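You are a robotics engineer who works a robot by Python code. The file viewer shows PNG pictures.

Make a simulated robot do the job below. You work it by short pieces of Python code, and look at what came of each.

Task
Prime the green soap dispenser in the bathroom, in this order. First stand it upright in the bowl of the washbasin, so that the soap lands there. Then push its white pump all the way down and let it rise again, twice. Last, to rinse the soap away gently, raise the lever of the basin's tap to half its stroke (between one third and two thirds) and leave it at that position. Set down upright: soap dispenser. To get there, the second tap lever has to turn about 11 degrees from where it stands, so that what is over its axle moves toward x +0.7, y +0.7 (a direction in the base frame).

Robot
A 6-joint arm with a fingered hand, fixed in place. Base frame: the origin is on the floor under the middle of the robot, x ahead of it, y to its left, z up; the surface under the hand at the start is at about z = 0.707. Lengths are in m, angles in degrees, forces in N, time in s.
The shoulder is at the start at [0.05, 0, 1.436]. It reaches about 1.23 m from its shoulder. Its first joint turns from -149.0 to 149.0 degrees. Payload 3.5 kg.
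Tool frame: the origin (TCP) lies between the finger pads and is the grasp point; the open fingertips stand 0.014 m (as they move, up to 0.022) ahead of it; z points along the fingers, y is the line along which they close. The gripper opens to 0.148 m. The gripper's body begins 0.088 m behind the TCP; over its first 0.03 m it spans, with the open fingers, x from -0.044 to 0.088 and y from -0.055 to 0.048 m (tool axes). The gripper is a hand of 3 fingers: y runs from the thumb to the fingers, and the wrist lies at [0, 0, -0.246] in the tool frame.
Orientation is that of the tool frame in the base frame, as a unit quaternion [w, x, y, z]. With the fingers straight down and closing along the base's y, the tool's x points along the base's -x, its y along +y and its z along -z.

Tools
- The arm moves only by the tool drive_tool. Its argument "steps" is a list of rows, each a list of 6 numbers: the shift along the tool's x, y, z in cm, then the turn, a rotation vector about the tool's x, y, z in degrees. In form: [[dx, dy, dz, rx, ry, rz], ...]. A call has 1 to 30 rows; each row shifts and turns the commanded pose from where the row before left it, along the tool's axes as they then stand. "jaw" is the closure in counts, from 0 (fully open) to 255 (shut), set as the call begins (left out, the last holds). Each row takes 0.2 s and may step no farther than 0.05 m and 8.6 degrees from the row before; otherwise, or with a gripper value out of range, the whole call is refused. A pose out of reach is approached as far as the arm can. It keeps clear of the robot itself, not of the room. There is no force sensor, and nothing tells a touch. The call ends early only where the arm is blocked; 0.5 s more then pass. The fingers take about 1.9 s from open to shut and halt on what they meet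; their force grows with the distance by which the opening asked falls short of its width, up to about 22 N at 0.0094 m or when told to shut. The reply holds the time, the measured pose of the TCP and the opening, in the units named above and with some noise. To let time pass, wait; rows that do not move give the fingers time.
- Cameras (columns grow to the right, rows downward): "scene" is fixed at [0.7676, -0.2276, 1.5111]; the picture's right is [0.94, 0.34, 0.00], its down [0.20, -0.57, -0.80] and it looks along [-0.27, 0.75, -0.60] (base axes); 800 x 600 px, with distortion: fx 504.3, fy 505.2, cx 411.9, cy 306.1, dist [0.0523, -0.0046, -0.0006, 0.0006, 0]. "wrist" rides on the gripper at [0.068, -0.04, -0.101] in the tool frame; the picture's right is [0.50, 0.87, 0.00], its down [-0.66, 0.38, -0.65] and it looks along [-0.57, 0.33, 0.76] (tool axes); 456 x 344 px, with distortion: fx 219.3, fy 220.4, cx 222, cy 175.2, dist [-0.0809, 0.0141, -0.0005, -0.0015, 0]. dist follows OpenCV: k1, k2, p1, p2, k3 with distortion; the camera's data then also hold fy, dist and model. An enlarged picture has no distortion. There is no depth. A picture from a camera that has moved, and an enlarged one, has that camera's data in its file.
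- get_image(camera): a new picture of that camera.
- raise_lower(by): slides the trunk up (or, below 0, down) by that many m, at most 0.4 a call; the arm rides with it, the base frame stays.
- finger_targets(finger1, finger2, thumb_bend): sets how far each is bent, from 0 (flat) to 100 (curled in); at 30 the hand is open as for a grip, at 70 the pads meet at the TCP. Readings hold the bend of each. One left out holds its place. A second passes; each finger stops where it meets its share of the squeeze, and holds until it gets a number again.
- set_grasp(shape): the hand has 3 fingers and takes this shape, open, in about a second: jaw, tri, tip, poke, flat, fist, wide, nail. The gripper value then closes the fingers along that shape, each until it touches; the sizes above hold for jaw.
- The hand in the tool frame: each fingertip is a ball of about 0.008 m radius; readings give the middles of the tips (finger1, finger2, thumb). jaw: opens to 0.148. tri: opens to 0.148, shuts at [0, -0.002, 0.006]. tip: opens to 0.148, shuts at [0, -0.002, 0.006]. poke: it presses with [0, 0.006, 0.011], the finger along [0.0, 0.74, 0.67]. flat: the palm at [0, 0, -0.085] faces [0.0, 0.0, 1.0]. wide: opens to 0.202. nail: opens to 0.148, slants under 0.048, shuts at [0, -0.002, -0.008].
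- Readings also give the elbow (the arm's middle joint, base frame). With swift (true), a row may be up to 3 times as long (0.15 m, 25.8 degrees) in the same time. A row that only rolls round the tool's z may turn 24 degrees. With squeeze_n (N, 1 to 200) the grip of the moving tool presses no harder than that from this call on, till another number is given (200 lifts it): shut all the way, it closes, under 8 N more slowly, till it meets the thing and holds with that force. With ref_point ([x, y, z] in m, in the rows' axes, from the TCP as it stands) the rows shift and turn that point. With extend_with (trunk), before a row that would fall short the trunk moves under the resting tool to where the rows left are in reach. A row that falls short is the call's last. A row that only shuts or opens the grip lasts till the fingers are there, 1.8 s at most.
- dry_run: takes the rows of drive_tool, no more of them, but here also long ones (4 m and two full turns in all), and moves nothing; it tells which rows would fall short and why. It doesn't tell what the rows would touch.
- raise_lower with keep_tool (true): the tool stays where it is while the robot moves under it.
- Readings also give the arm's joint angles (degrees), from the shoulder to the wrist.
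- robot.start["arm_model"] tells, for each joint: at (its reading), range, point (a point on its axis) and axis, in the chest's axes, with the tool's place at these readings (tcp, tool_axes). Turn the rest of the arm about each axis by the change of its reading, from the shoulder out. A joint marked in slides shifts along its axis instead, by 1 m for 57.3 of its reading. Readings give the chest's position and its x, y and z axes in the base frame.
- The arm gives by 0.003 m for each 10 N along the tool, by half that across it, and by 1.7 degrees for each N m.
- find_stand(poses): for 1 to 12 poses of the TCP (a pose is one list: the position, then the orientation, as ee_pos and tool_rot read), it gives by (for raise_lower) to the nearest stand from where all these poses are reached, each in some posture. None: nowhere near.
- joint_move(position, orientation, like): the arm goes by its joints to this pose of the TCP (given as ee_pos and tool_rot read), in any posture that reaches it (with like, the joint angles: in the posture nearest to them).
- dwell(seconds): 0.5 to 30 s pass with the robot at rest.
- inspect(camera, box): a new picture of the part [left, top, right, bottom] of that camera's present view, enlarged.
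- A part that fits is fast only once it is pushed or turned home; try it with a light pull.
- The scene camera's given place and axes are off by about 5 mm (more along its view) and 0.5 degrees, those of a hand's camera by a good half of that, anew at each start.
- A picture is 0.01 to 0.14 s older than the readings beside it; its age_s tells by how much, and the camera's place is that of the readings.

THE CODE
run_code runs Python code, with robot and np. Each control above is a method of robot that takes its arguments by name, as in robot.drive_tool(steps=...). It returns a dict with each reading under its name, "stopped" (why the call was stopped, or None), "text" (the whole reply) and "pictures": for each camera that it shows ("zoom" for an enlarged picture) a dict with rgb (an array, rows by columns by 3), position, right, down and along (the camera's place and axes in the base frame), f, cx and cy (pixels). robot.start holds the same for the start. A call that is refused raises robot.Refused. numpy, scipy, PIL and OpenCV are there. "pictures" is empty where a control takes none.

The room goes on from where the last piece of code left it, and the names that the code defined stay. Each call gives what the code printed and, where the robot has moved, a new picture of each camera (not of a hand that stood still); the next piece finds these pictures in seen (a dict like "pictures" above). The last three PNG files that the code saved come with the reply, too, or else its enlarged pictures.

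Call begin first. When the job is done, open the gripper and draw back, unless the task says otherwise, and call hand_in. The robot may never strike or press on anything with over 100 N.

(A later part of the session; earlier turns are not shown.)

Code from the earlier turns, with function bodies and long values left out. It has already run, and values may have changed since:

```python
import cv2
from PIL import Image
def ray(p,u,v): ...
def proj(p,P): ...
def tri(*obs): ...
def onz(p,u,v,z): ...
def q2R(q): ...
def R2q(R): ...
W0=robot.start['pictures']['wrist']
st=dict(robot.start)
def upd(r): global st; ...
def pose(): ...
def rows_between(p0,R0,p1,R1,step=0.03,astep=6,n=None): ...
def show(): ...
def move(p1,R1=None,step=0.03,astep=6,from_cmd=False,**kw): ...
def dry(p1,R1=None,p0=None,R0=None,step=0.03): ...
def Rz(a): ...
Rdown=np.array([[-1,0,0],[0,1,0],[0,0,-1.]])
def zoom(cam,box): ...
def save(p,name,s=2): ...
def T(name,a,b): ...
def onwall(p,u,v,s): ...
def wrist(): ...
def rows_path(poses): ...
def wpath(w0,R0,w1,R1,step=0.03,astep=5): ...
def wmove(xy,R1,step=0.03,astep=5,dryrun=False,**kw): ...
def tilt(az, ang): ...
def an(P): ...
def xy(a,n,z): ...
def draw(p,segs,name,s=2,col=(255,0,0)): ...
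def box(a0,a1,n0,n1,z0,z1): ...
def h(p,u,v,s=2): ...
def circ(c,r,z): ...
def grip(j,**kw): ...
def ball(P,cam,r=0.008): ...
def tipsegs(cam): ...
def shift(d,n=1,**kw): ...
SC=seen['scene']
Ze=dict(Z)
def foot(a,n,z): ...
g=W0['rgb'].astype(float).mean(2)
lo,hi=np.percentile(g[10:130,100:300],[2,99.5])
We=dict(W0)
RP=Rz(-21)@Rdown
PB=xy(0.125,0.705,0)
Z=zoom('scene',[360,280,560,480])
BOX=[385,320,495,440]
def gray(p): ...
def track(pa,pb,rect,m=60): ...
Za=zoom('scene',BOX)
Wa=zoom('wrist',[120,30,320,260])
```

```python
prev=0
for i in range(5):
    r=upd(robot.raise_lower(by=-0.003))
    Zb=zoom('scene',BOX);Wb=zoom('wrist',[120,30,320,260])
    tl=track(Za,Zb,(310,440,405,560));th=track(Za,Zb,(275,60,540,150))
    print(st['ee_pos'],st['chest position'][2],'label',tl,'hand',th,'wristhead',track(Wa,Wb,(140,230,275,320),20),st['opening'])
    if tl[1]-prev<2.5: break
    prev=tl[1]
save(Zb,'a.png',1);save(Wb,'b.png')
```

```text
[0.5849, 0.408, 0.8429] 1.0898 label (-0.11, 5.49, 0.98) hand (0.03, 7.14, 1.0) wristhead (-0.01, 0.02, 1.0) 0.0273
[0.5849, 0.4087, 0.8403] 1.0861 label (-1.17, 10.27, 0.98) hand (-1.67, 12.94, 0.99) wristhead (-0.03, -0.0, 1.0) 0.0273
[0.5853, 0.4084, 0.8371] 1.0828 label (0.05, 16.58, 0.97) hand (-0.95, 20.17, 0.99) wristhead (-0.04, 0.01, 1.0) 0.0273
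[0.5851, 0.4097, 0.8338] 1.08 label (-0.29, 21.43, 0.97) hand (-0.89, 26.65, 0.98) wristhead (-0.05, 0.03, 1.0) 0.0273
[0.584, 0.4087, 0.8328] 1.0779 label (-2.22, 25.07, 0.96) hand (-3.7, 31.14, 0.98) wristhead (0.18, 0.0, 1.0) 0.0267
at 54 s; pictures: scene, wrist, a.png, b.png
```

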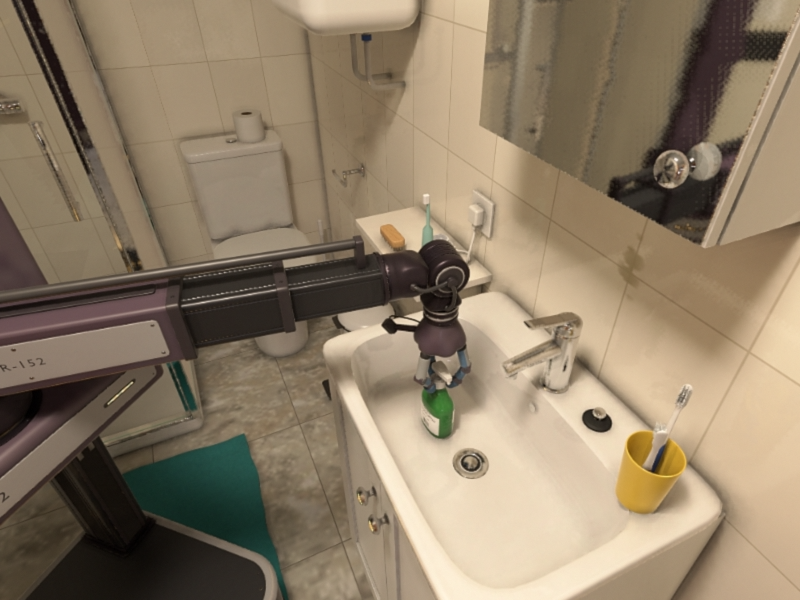

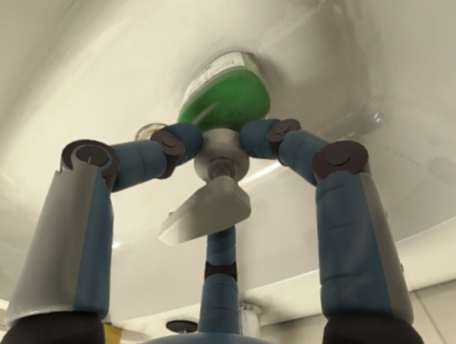

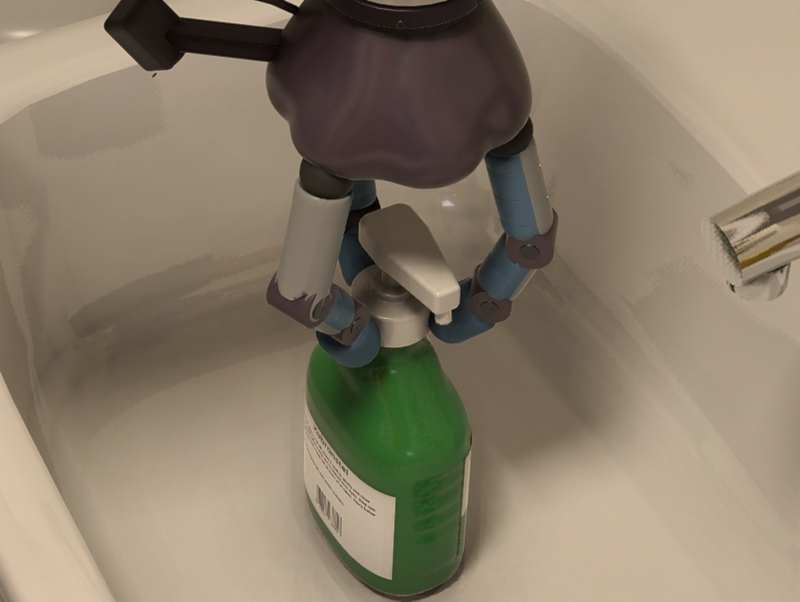

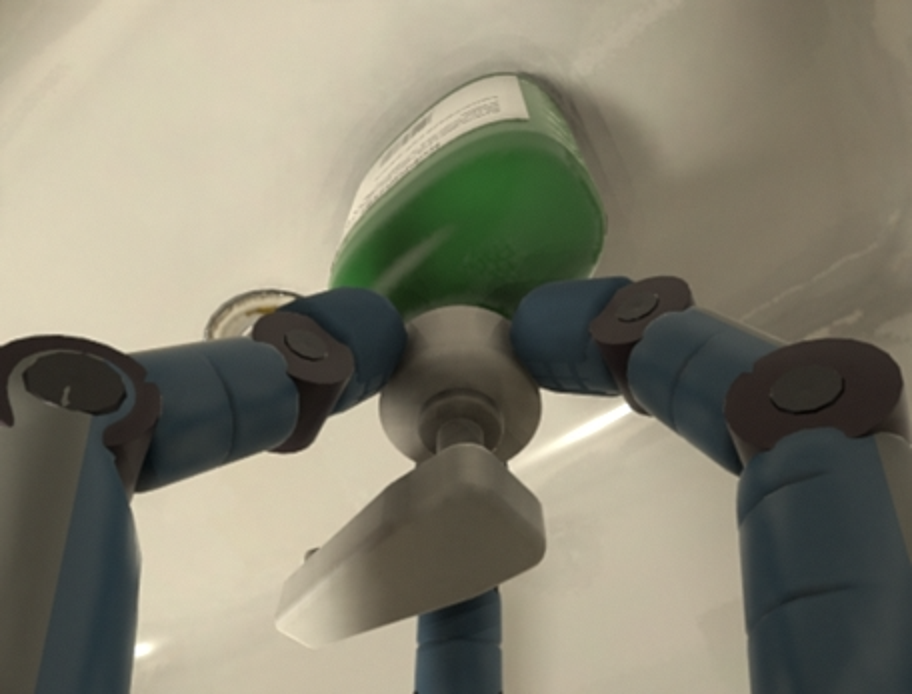

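```python
BOX2=[385,335,495,455]
Za=zoom('scene',BOX2);Wa=Wb
prev=0
for i in range(2):
    r=upd(robot.raise_lower(by=-0.002))
    Zb=zoom('scene',BOX2);Wb=zoom('wrist',[120,30,320,260])
    tl=track(Za,Zb,(305,390,400,510));th=track(Za,Zb,(275,20,540,110))
    print(st['ee_pos'],st['chest position'][2],'label',tl,'hand',th,'wristhead',track(Wa,Wb,(140,230,275,320),20),'wlabel',track(Wa,Wb,(175,30,285,100),20),st['opening'])
    if tl[1]-prev<1.5: break
    prev=tl[1]
save(Zb,'a.png',1);save(Wb,'b.png')
```

```text
[0.5839, 0.407, 0.8293] 1.0752 label (0.95, 2.76, 0.97) hand (0.3, 5.73, 1.0) wristhead (-0.87, 1.34, 0.99) wlabel (1.6, -0.34, 0.99) 0.0269
[0.5843, 0.4069, 0.8294] 1.0743 label (-0.12, 3.92, 0.94) hand (-0.81, 10.79, 1.0) wristhead (-2.55, 4.22, 0.98) wlabel (2.48, 2.02, 0.99) 0.0282
at 56 s; pictures: scene, wrist, a.png, b.png
```

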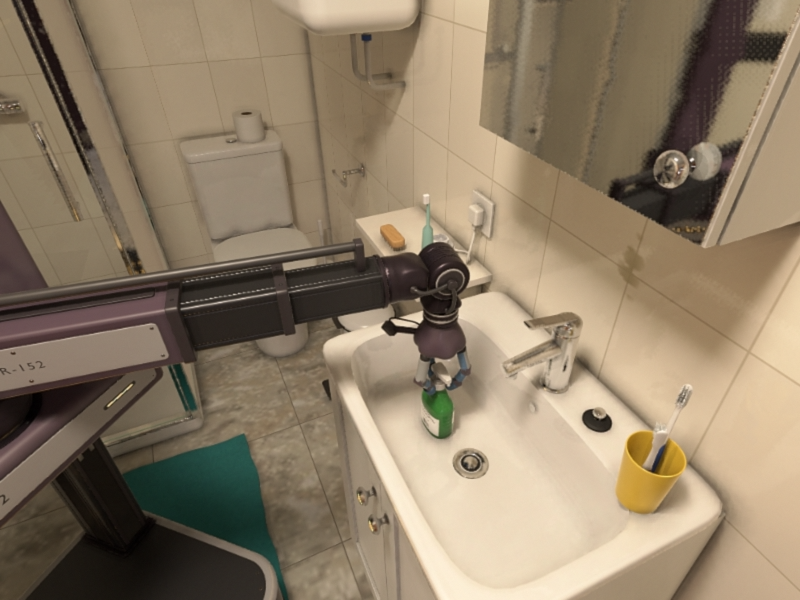

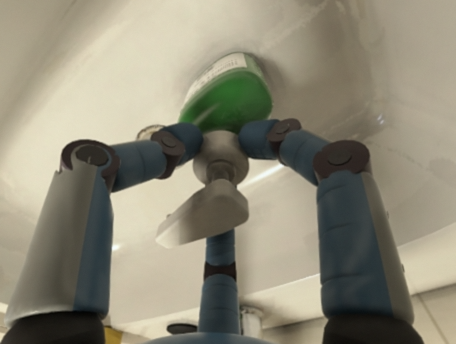

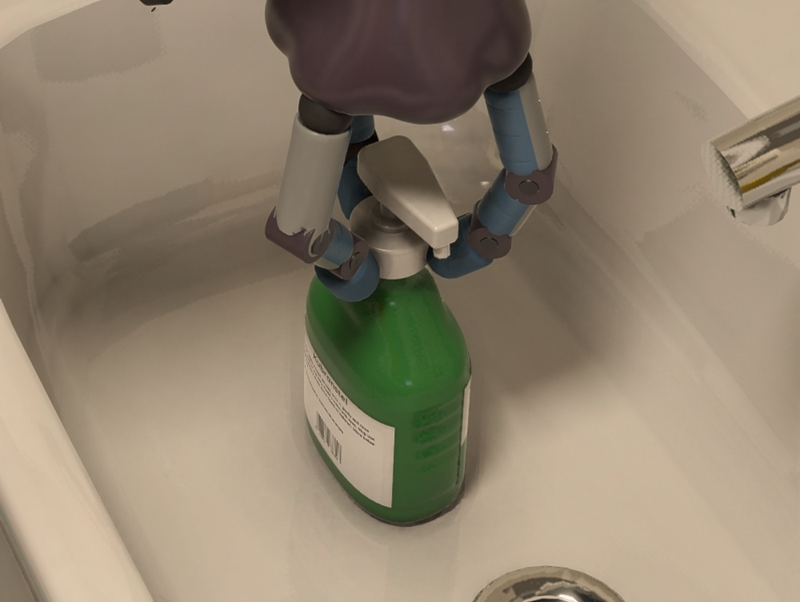

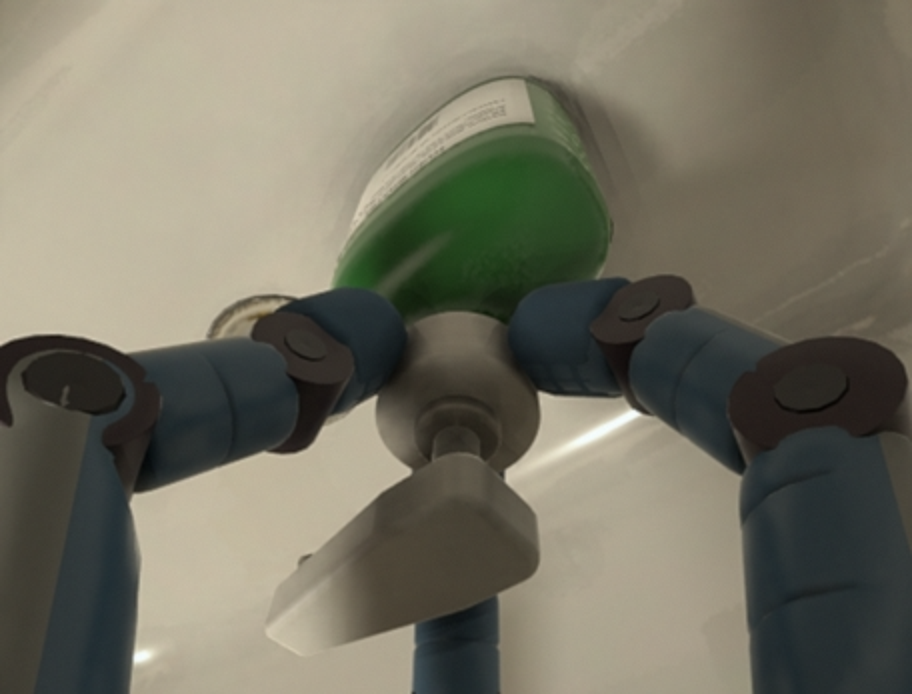

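```python
r=grip(185)
r=grip(110)
r=upd(robot.dwell(seconds=1.0));show()
Zc=zoom('scene',BOX2);Wc=zoom('wrist',[120,30,320,260])
print(track(Zb,Zc,(305,390,400,510)),track(Zb,Zc,(360,140,460,240)),track(Wb,Wc,(140,230,275,325),20))
save(Zc,'a.png',1);save(Wc,'b.png');PWc=pose()
```

```text
t 57.0 pos [0.5845, 0.4097, 0.8272] q [-0.001, 0.184, 0.983, -0.002] open 0.0409 bend [59.0, 59.0, 59.0] J [-37.4, 0.0, 6.7, 6.8, -0.1, -90.4, -31.5] chestz 1.0713
[[0.0242, 0.0137, 0.0058], [-0.0242, 0.0139, 0.006], [-0.0003, -0.0279, 0.0057]]
t 58.0 pos [0.5846, 0.4097, 0.8272] q [-0.001, 0.184, 0.983, -0.002] open 0.0828 bend [48.0, 47.0, 48.0] J [-37.4, 0.0, 6.7, 6.8, -0.1, -90.4, -31.5] chestz 1.0713
[[0.0428, 0.0244, 0.0063], [-0.043, 0.0253, 0.0065], [0.0006, -0.0489, 0.006]]
t 59.0 pos [0.5845, 0.4097, 0.8272] q [-0.001, 0.184, 0.983, -0.002] open 0.0829 bend [48.0, 47.0, 48.0] J [-37.4, 0.0, 6.7, 6.8, -0.1, -90.4, -31.5] chestz 1.0713
(1.11, -0.35, 0.97) (3.38, -0.41, 0.92) (-3.96, 5.69, 0.96)
at 59 s; pictures: scene, wrist, a.png, b.png
```

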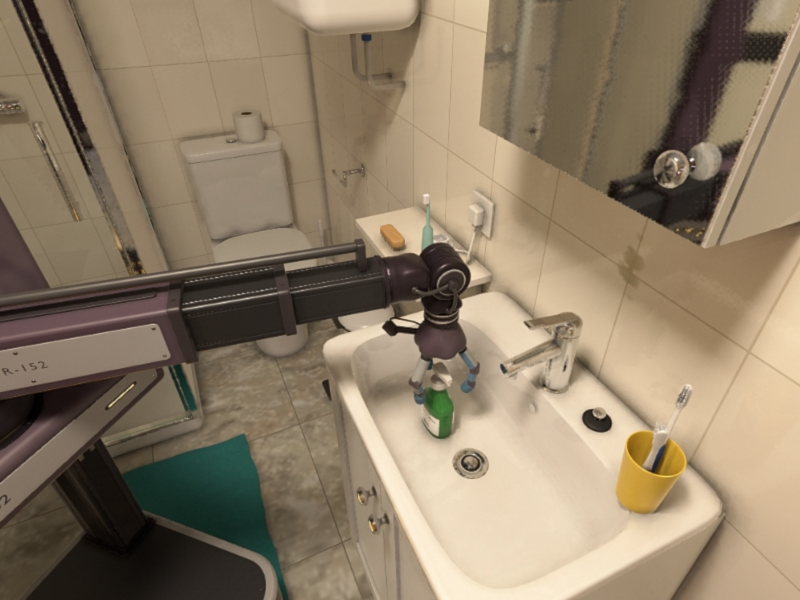

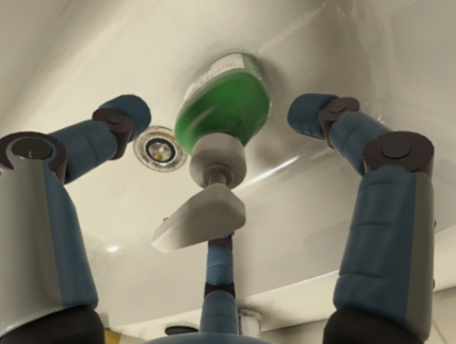

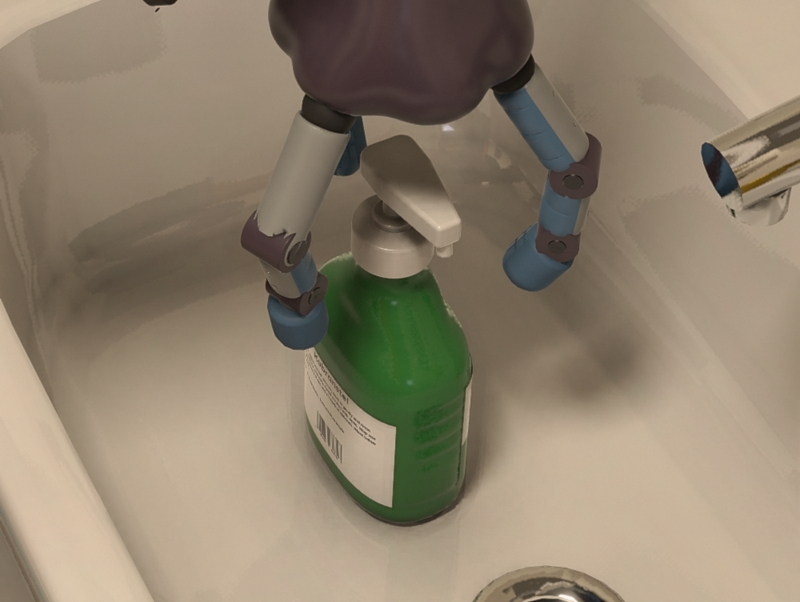

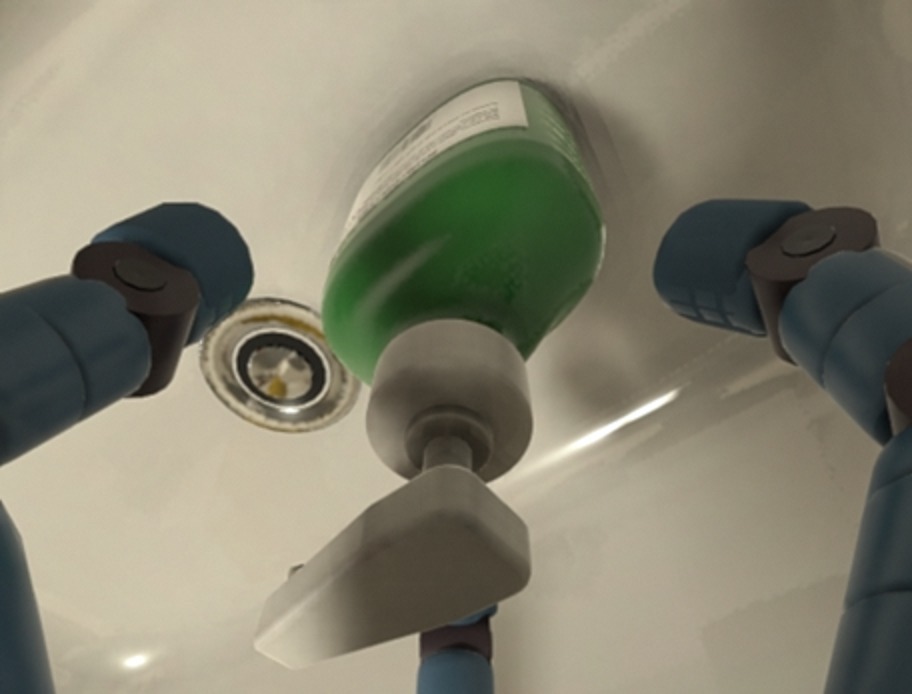

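```python
r=grip(45)
r=upd(robot.raise_lower(by=-0.03));show()
WBOX=[130,180,310,344]
Wd=zoom('wrist',WBOX);save(Wd,'b.png')
Zd=zoom('scene',[370,320,510,460]);save(Zd,'a.png',1)
```

```text
t 60.2 pos [0.5845, 0.4097, 0.8272] q [-0.001, 0.184, 0.983, -0.002] open 0.1207 bend [37.0, 37.0, 38.0] J [-37.4, 0.0, 6.7, 6.8, -0.1, -90.4, -31.5] chestz 1.0713
[[0.0584, 0.0332, 0.0066], [-0.0589, 0.0335, 0.0061], [0.0006, -0.0691, 0.0054]]
t 61.2 pos [0.5849, 0.4085, 0.7972] q [-0.001, 0.184, 0.983, -0.002] open 0.1207 bend [37.0, 37.0, 38.0] J [-37.4, 0.0, 6.7, 6.8, -0.1, -90.4, -31.5] chestz 1.0426
at 61 s; pictures: scene, wrist, b.png, a.png
```

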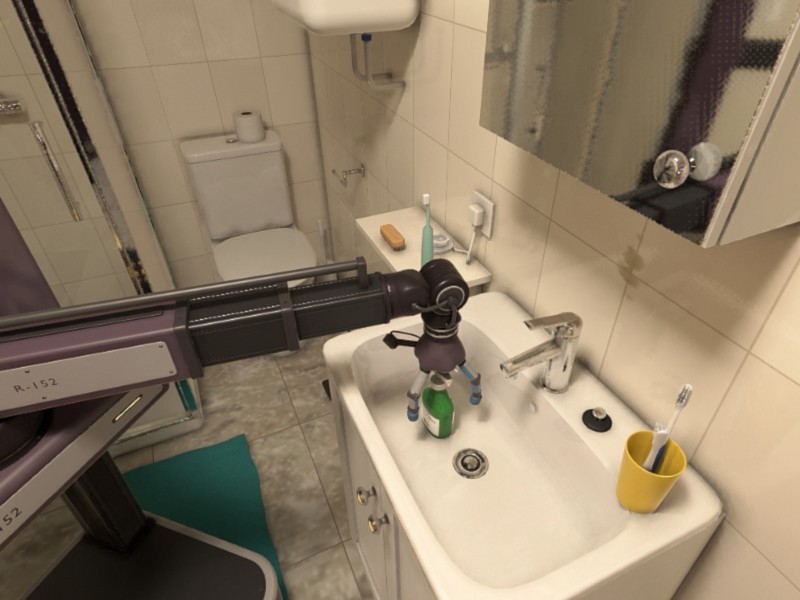

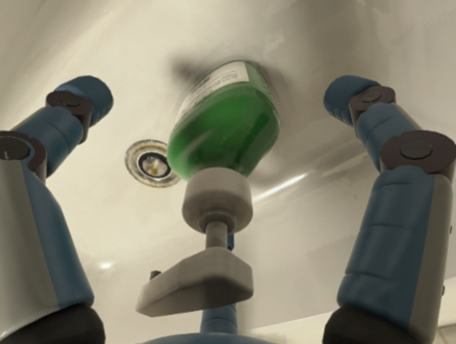

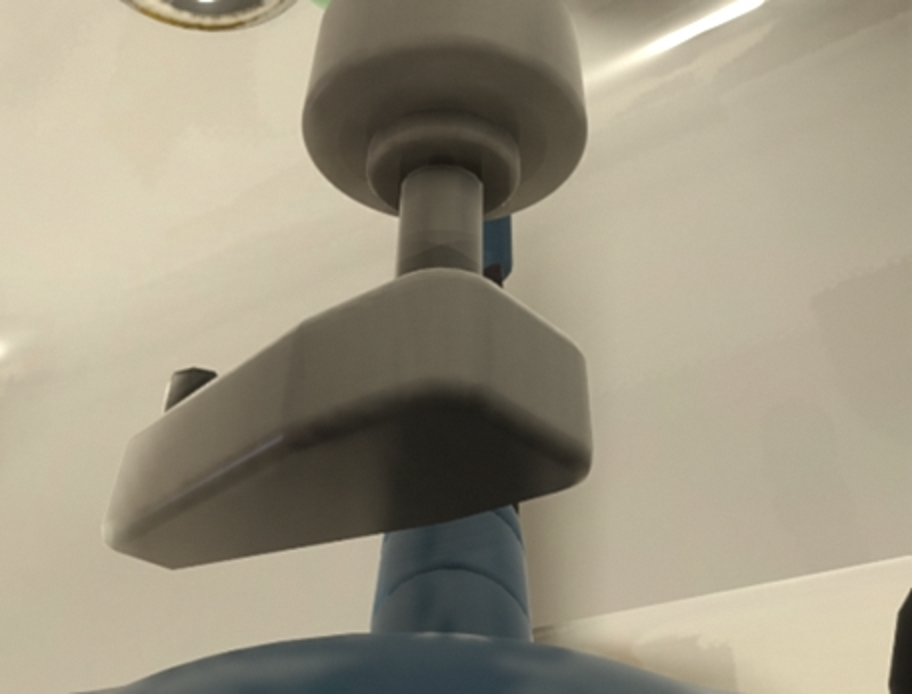

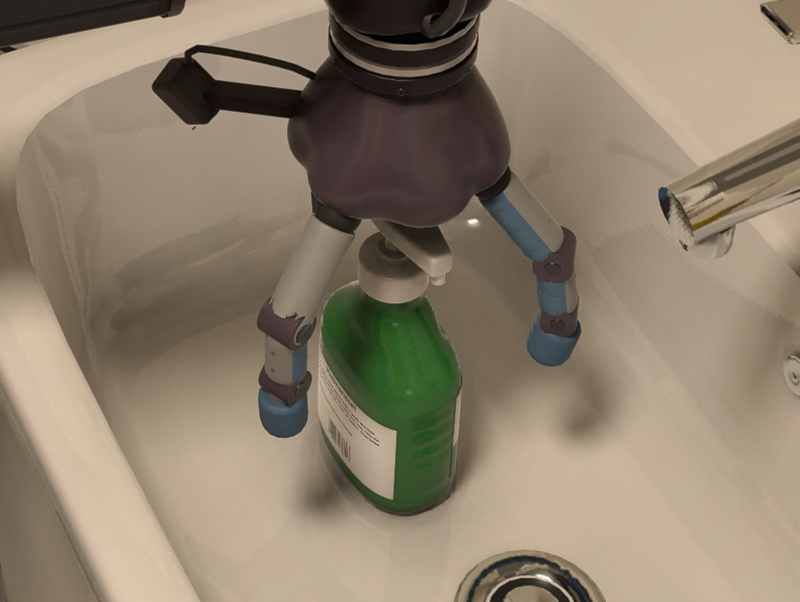

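```python
WBOX=[130,190,310,344];SBOX=[370,320,510,460]
log=[]
zc=0.7972
def stepdown(d):
    global zc
    r=upd(robot.raise_lower(by=d));zc+=d
    W=zoom('wrist',WBOX);S=zoom('scene',SBOX)
    log.append((zc,st['ee_pos'],st['chest position'][2],W,S))
    print(round(zc,4),st['ee_pos'],st['chest position'][2],st['tool_rot'],'label',track(Zd,S,(325,400,400,500),25),'collar',track(Zd,S,(360,265,430,305),25),r['text'].splitlines()[0])
def sheet(items,name,cols=2):
    ims=[]
    for it in items:
        im=it[3]['rgb'].copy();cv2.putText(im,'%.4f / %.4f'%(it[0],it[1][2]),(5,20),0,0.6,(255,0,0),1);ims.append(im)
    while len(ims)%cols: ims.append(np.zeros_like(ims[0]))
    Image.fromarray(np.vstack([np.hstack(ims[i:i+cols]) for i in range(0,len(ims),cols)])).save(name)
for d in (-0.009,-0.004,-0.004,-0.004): stepdown(d)
sheet(log,'a.png');save(log[-1][4],'b.png',1)
```

```text
0.7882 [0.5843, 0.4091, 0.7883] 1.0352 [-0.001, 0.184, 0.983, -0.002] label (0.01, 0.0, 1.0) collar (0.01, 0.17, 0.98) clock: 62.0
0.7842 [0.5851, 0.4087, 0.7839] 1.0304 [-0.001, 0.184, 0.983, -0.002] label (0.01, 0.0, 1.0) collar (0.01, 0.19, 0.97) clock: 62.7
0.7802 [0.5844, 0.409, 0.78] 1.0256 [-0.001, 0.184, 0.983, -0.002] label (0.01, 0.01, 1.0) collar (-0.01, 0.22, 0.96) clock: 63.4
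0.7762 [0.5852, 0.4097, 0.7748] 1.022 [-0.001, 0.184, 0.983, -0.002] label (-0.01, 0.03, 1.0) collar (-0.24, 0.32, 0.94) clock: 64.1
at 64 s; pictures: scene, wrist, a.png, b.png
```

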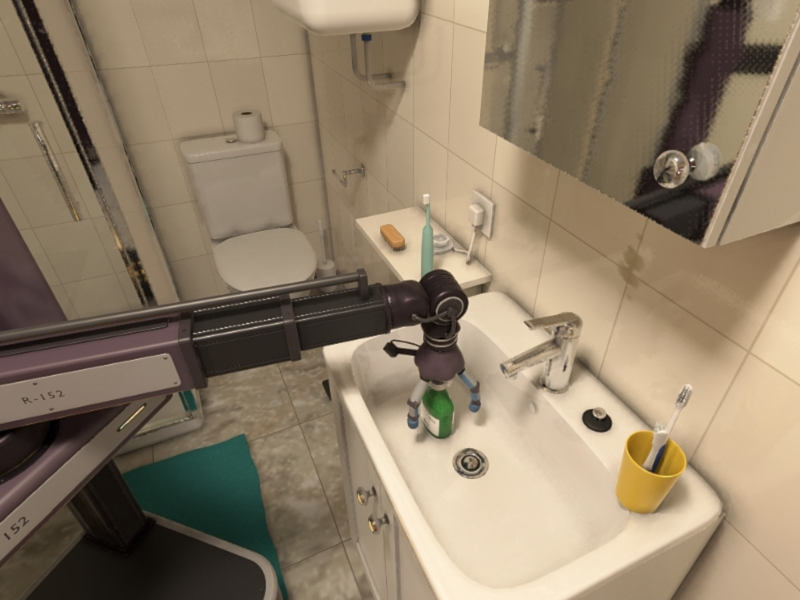

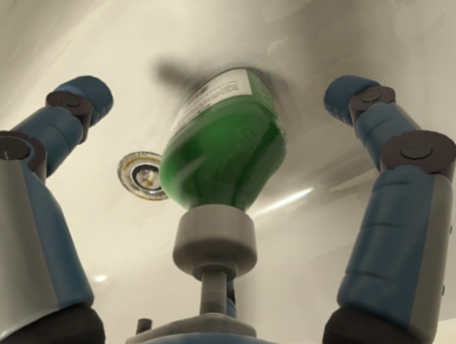

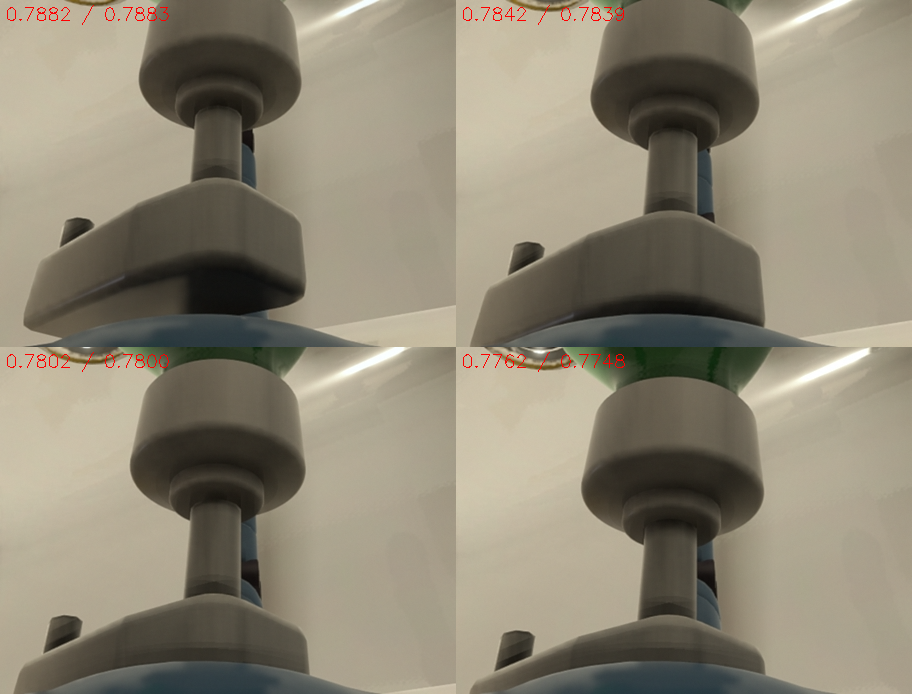

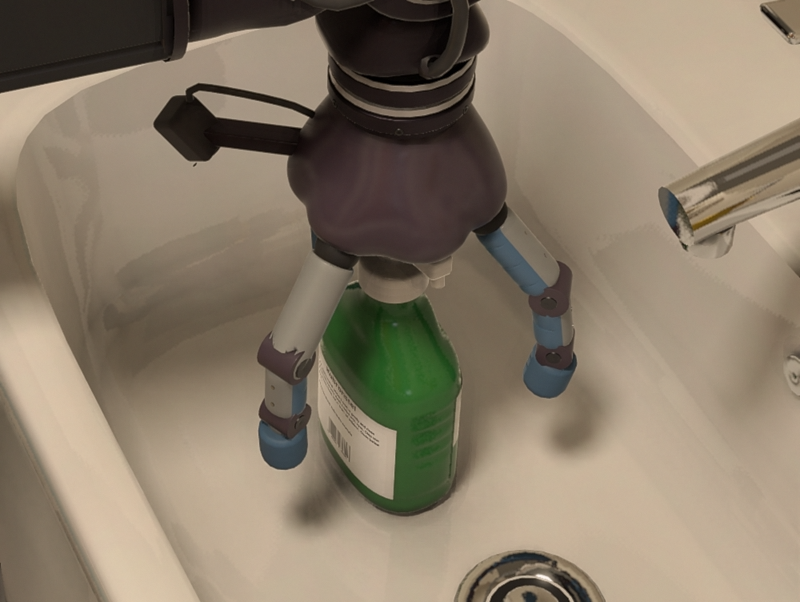

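```python
for d in (-0.004,-0.004,-0.003,-0.003): stepdown(d)
sheet(log[-4:],'a.png');save(log[-1][4],'b.png',1)
```

```text
0.7722 [0.5844, 0.4087, 0.7734] 1.0185 [-0.001, 0.184, 0.983, -0.002] label (-0.09, 0.13, 1.0) collar (-0.42, 0.56, 0.9) clock: 64.8
0.7682 [0.5836, 0.4091, 0.7678] 1.0148 [-0.001, 0.184, 0.983, -0.002] label (-0.25, 0.34, 0.99) collar (-0.75, 0.71, 0.85) clock: 65.4
0.7652 [0.5832, 0.4086, 0.7661] 1.0109 [-0.001, 0.184, 0.983, -0.002] label (0.1, 0.55, 0.98) collar (-0.87, 0.78, 0.84) clock: 66.1
0.7622 [0.5847, 0.4093, 0.7632] 1.0088 [0.0, 0.184, 0.983, -0.002] label (-0.19, 0.29, 0.99) collar (-0.74, 0.61, 0.82) clock: 66.7
at 67 s; pictures: scene, wrist, a.png, b.png
```

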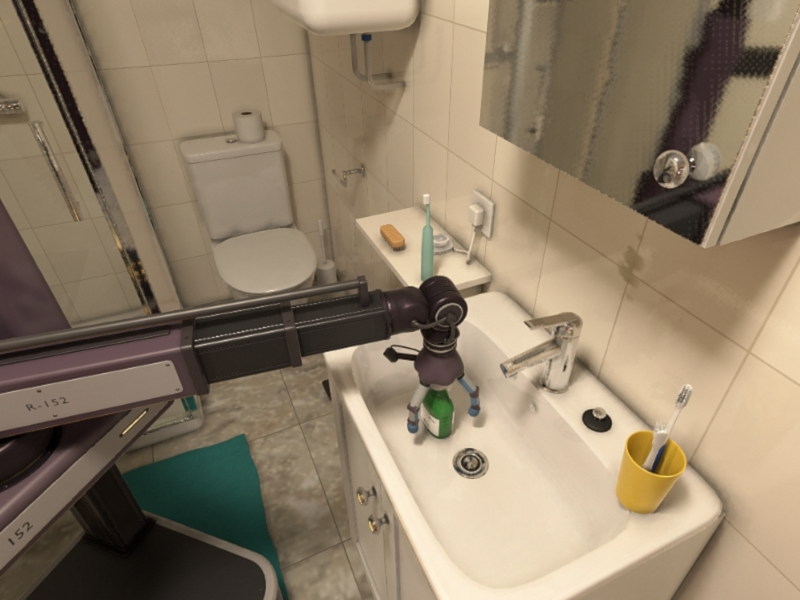

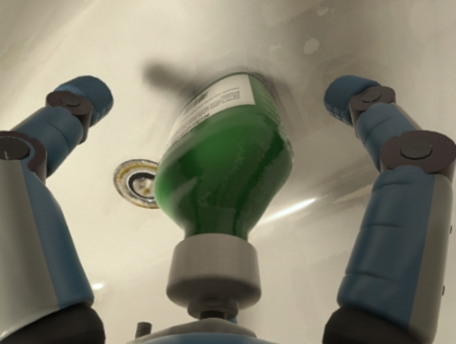

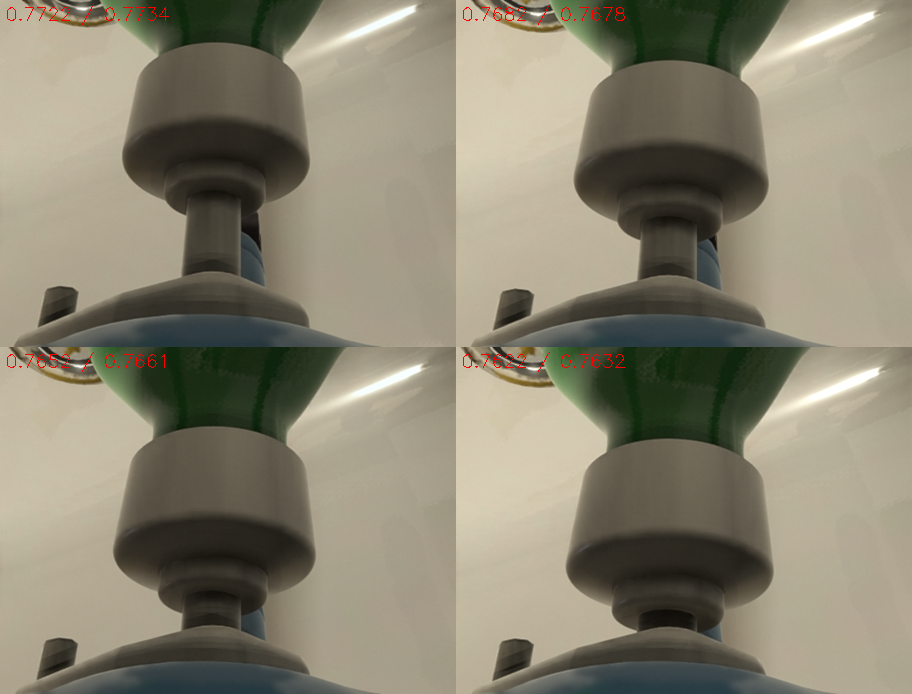

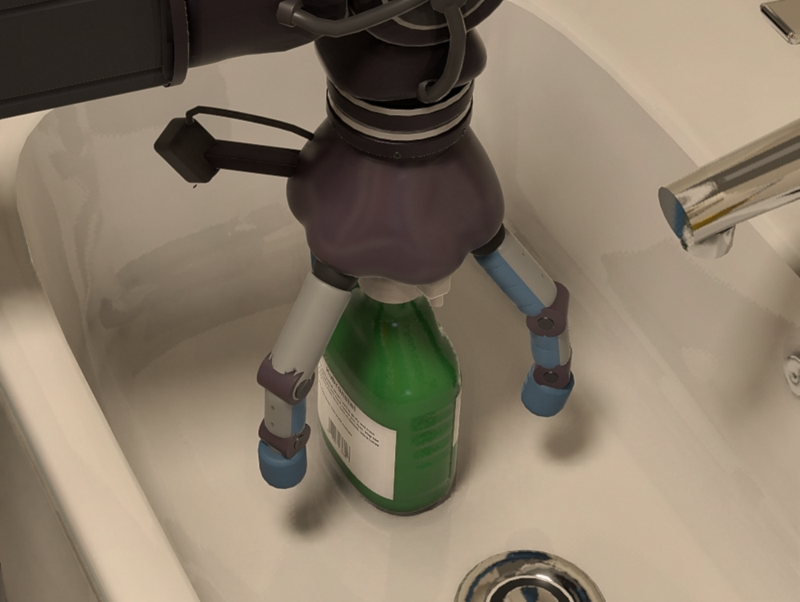

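```python
def collar_edge(W):
    # row of the collar's lower edge (green to white), in the middle columns
    im=W['rgb'].astype(float)[:,195:235].mean(1);g=im[:,0]/(im[:,1]+1)
    g=np.convolve(g,np.ones(3)/3,'same')
    for j in range(5,200):
        if g[j]<0.85<=g[j+1]: return round(j+(0.85-g[j])/(g[j+1]-g[j]),1)
print([collar_edge(l[3]) for l in log[2:]])
for i in range(4):
    stepdown(-0.002);e=[collar_edge(l[3]) for l in log[-2:]];print(e)
    if e[1]-e[0]<2.5: break
sheet(log[-4:],'a.png');save(log[-1][4],'b.png',1)
```

```text
[np.float64(11.0), np.float64(28.9), np.float64(41.6), np.float64(59.4), np.float64(78.5), np.float64(90.8)]
0.7602 [0.5833, 0.4073, 0.7626] 1.0058 [-0.001, 0.183, 0.983, -0.004] label (-0.96, 0.33, 0.98) collar (-2.73, 1.23, 0.81) clock: 67.4
[np.float64(90.8), np.float64(96.7)]
STOPPED: the arm was blocked; the commanded pose is now the measured one
0.7582 [0.5843, 0.4085, 0.7615] 1.0049 [0.001, 0.182, 0.983, -0.005] label (0.03, 0.7, 0.99) collar (-1.3, 1.09, 0.8) clock: 68.3
[np.float64(96.7), np.float64(98.4)]
at 68 s; pictures: scene, wrist, a.png, b.png
```

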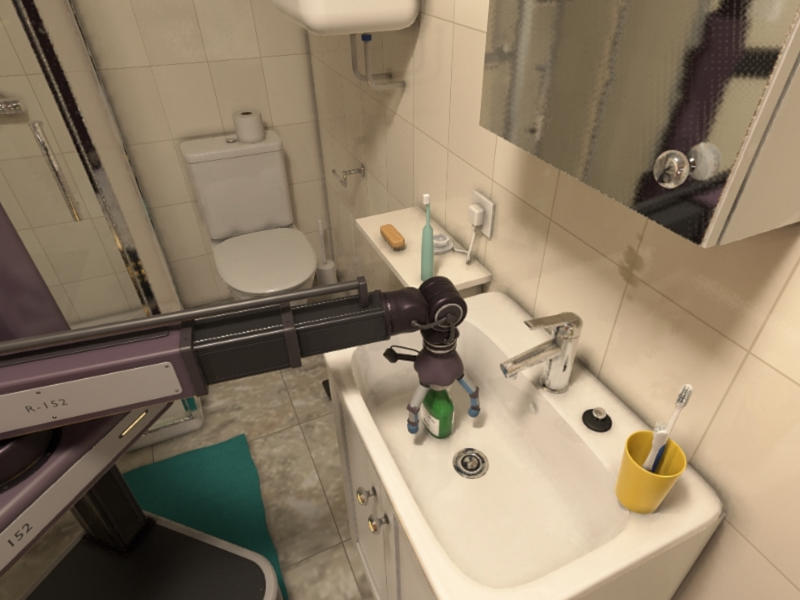

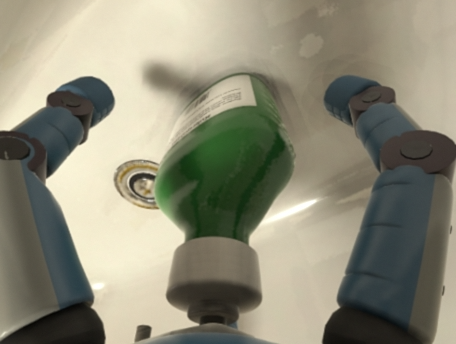

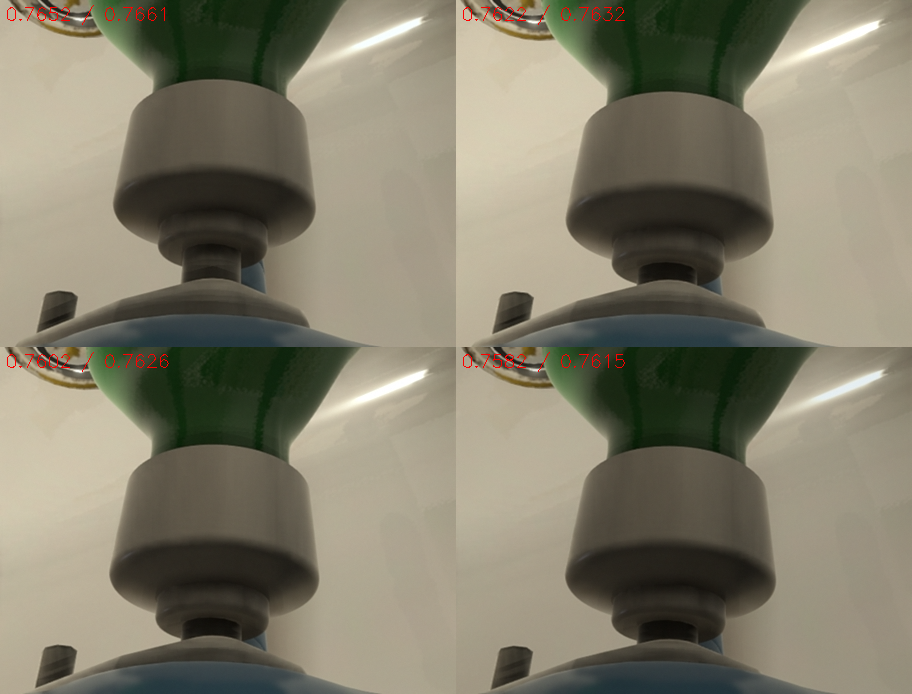

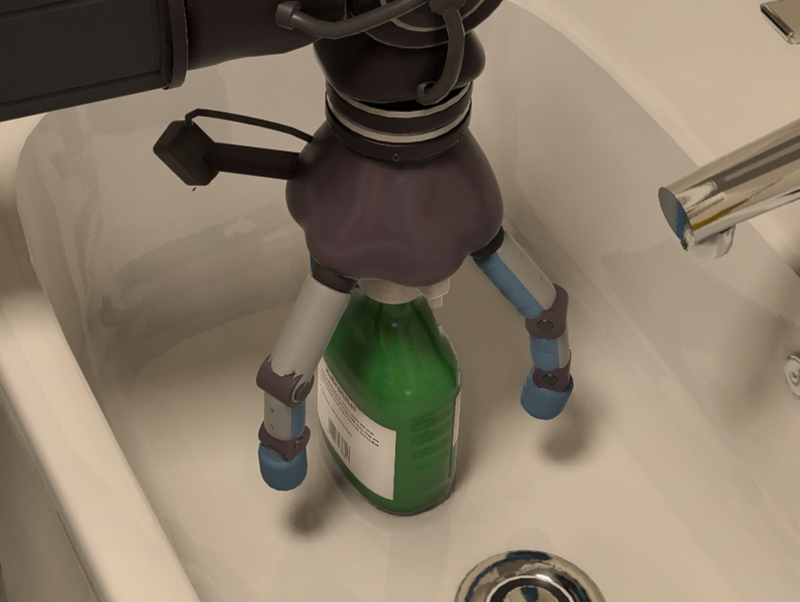

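```python
r=upd(robot.raise_lower(by=0.012));show()
r=upd(robot.raise_lower(by=0.7882-st['ee_pos'][2]));show()
r=upd(robot.dwell(seconds=2.0));show()
zc=st['ee_pos'][2]
W=zoom('wrist',WBOX);S=zoom('scene',SBOX)
sheet([log[0],(zc,st['ee_pos'],0,W,S)],'a.png');save(S,'b.png',1)
print('label',track(Zd,S,(325,400,400,500),25),'nozzle',track(log[0][4],S,(415,255,455,290),25))
```

```text
t 69.2 pos [0.5851, 0.4082, 0.7715] q [0.001, 0.182, 0.983, -0.005] open 0.1208 bend [37.0, 37.0, 37.0] J [-37.5, 0.0, 6.7, 6.8, -0.4, -90.3, -31.4] chestz 1.0164
t 70.1 pos [0.5858, 0.409, 0.7876] q [0.0, 0.182, 0.983, -0.005] open 0.1208 bend [37.0, 37.0, 37.0] J [-37.5, 0.0, 6.7, 6.8, -0.4, -90.4, -31.4] chestz 1.0333
t 72.1 pos [0.5857, 0.409, 0.7877] q [0.0, 0.182, 0.983, -0.005] open 0.1208 bend [37.0, 37.0, 37.0] J [-37.5, 0.0, 6.7, 6.8, -0.4, -90.4, -31.4] chestz 1.0334
label (-0.05, 0.1, 1.0) nozzle (-0.09, -0.04, 1.0)
at 72 s; pictures: scene, wrist, a.png, b.png
```

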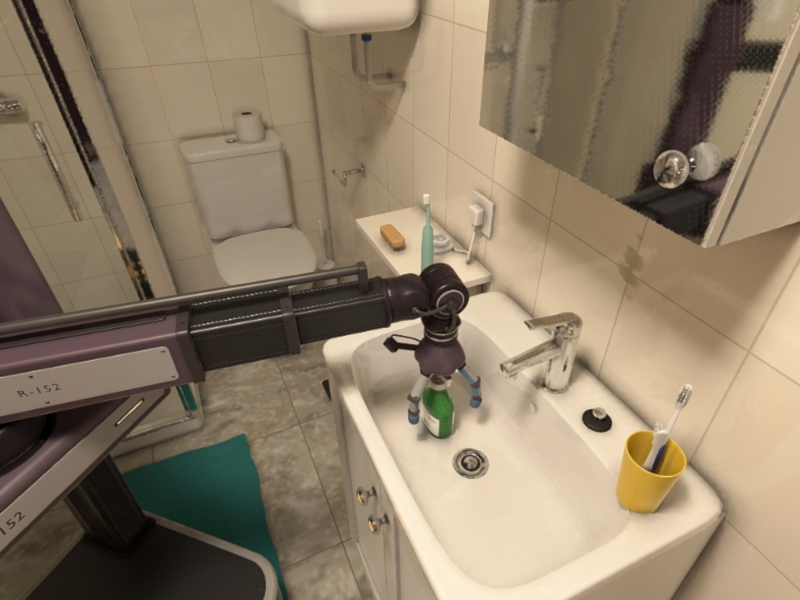

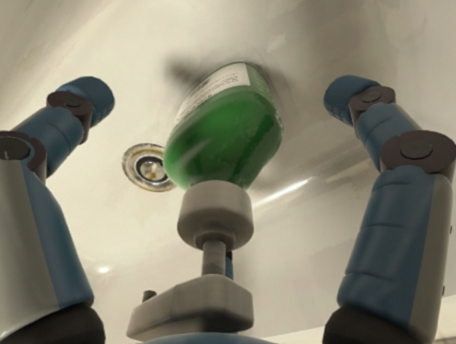

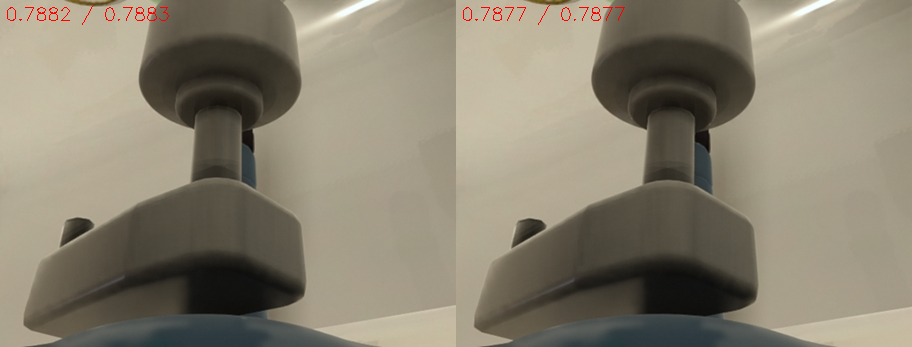

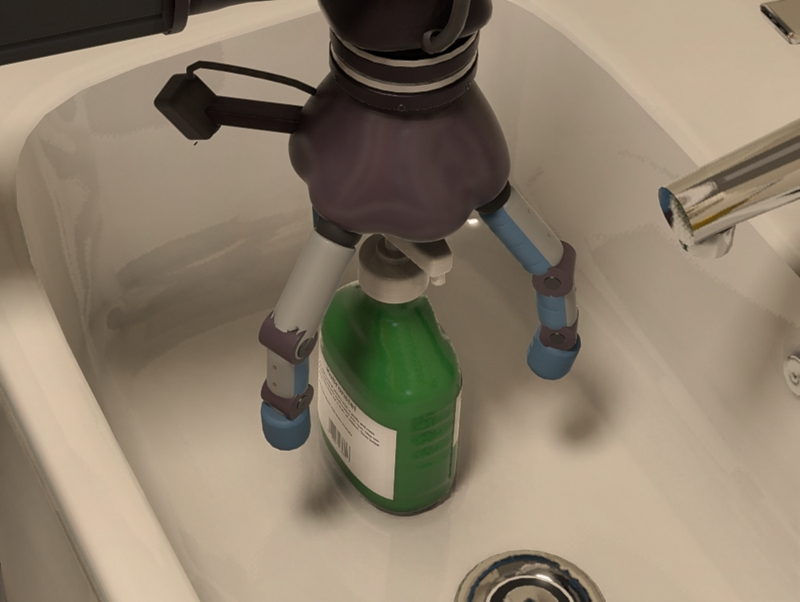

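```python
n0=len(log)
for d in (-0.011,-0.011,-0.003): stepdown(d)
print([collar_edge(l[3]) for l in log[n0:]])
for i in range(3):
    e=collar_edge(log[-1][3])
    if e>=95.5 or st.get('stopped'): break
    stepdown(-0.0015);print(collar_edge(log[-1][3]))
sheet([log[n0-2]]+log[-3:],'a.png');save(log[-1][4],'b.png',1)
```

```text
0.7767 [0.5844, 0.4102, 0.7773] 1.022 [0.0, 0.182, 0.983, -0.005] label (-0.07, 0.14, 1.0) collar (-0.22, 0.38, 0.95) clock: 72.9
0.7657 [0.5844, 0.4081, 0.7663] 1.0111 [0.0, 0.182, 0.983, -0.005] label (0.14, 0.55, 0.98) collar (-0.67, 0.83, 0.84) clock: 73.8
0.7627 [0.5844, 0.4083, 0.7642] 1.0101 [0.001, 0.182, 0.983, -0.005] label (-0.16, 0.3, 0.99) collar (-0.06, 0.64, 0.83) clock: 74.4
[np.float64(19.0), np.float64(70.5), np.float64(83.2)]
0.7612 [0.5841, 0.4082, 0.7628] 1.0084 [0.001, 0.182, 0.983, -0.005] label (0.07, 0.65, 0.99) collar (-1.0, 0.85, 0.83) clock: 75.0
90.3
0.7597 [0.585, 0.4077, 0.7635] 1.0058 [0.002, 0.182, 0.983, -0.005] label (-0.11, 0.89, 0.98) collar (-1.54, 1.06, 0.82) clock: 75.8
95.3
STOPPED: the arm was blocked; the commanded pose is now the measured one
0.7582 [0.5852, 0.408, 0.7634] 1.0055 [0.002, 0.182, 0.983, -0.006] label (0.13, 0.58, 0.99) collar (-0.84, 0.81, 0.82) clock: 76.8
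95.9
at 77 s; pictures: scene, wrist, a.png, b.png
```

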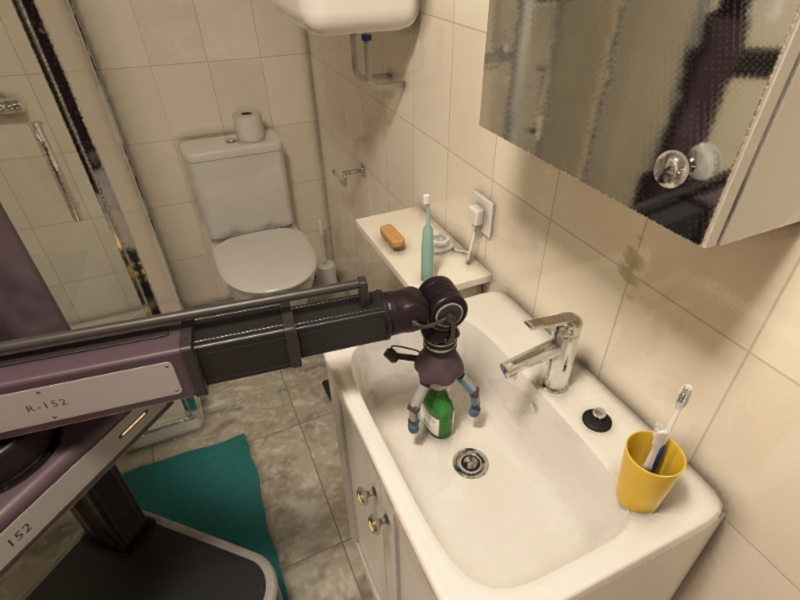

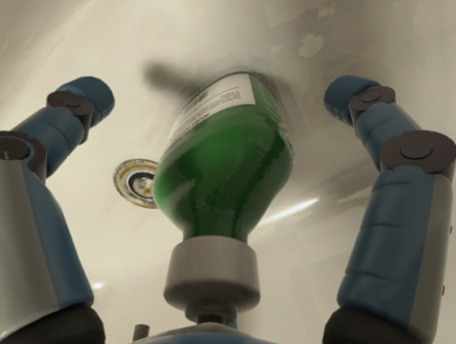

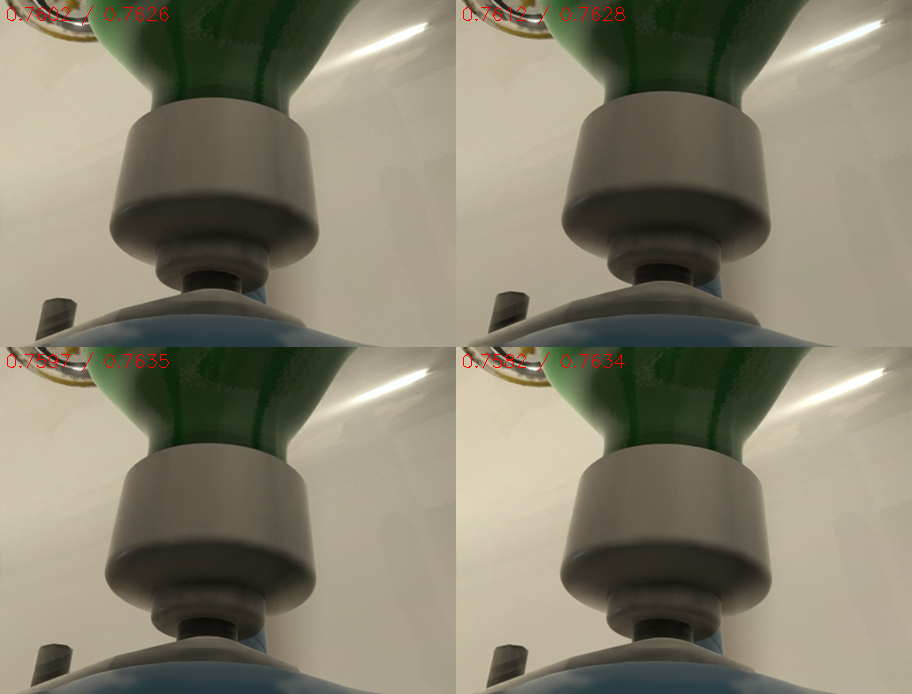

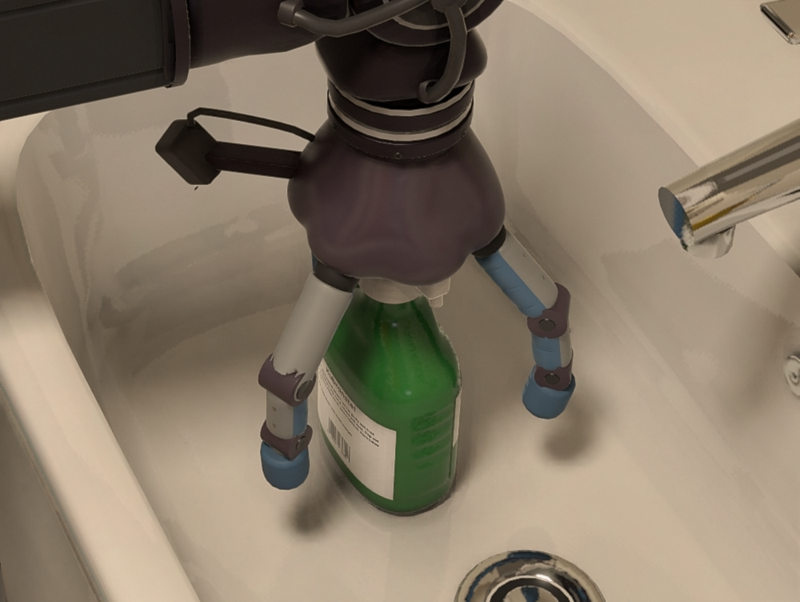

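```python
r=upd(robot.raise_lower(by=0.012));show()
r=upd(robot.raise_lower(by=0.7882-st['ee_pos'][2]));show()
r=upd(robot.dwell(seconds=2.0))
W=zoom('wrist',WBOX);S=zoom('scene',SBOX)
print('label',track(Zd,S,(325,400,400,500),25),'nozzle',track(log[0][4],S,(415,255,455,290),25))
sheet([log[0],(0,st['ee_pos'],0,W,S)],'a.png')
r=upd(robot.raise_lower(by=0.12));show()
r=upd(robot.raise_lower(by=0.17));show()
S=zoom('scene',[370,330,540,500]);save(S,'b.png',1)
```

```text
t 77.7 pos [0.5867, 0.4101, 0.7722] q [0.001, 0.182, 0.983, -0.005] open 0.1208 bend [37.0, 37.0, 37.0] J [-37.5, 0.0, 6.7, 6.8, -0.4, -90.4, -31.4] chestz 1.0171
t 78.5 pos [0.585, 0.41, 0.7871] q [0.0, 0.182, 0.983, -0.005] open 0.1208 bend [37.0, 37.0, 37.0] J [-37.5, 0.0, 6.7, 6.8, -0.4, -90.4, -31.4] chestz 1.0328
label (-0.1, 0.21, 1.0) nozzle (-0.1, 0.05, 0.99)
t 82.4 pos [0.5861, 0.4093, 0.9067] q [0.0, 0.182, 0.983, -0.005] open 0.1208 bend [37.0, 37.0, 37.0] J [-37.5, 0.0, 6.7, 6.8, -0.4, -90.4, -31.5] chestz 1.1529
t 84.9 pos [0.5853, 0.4084, 1.0776] q [0.0, 0.182, 0.983, -0.005] open 0.1208 bend [37.0, 37.0, 37.0] J [-37.5, 0.0, 6.7, 6.8, -0.4, -90.4, -31.5] chestz 1.323
at 85 s; pictures: scene, wrist, a.png, b.png
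```

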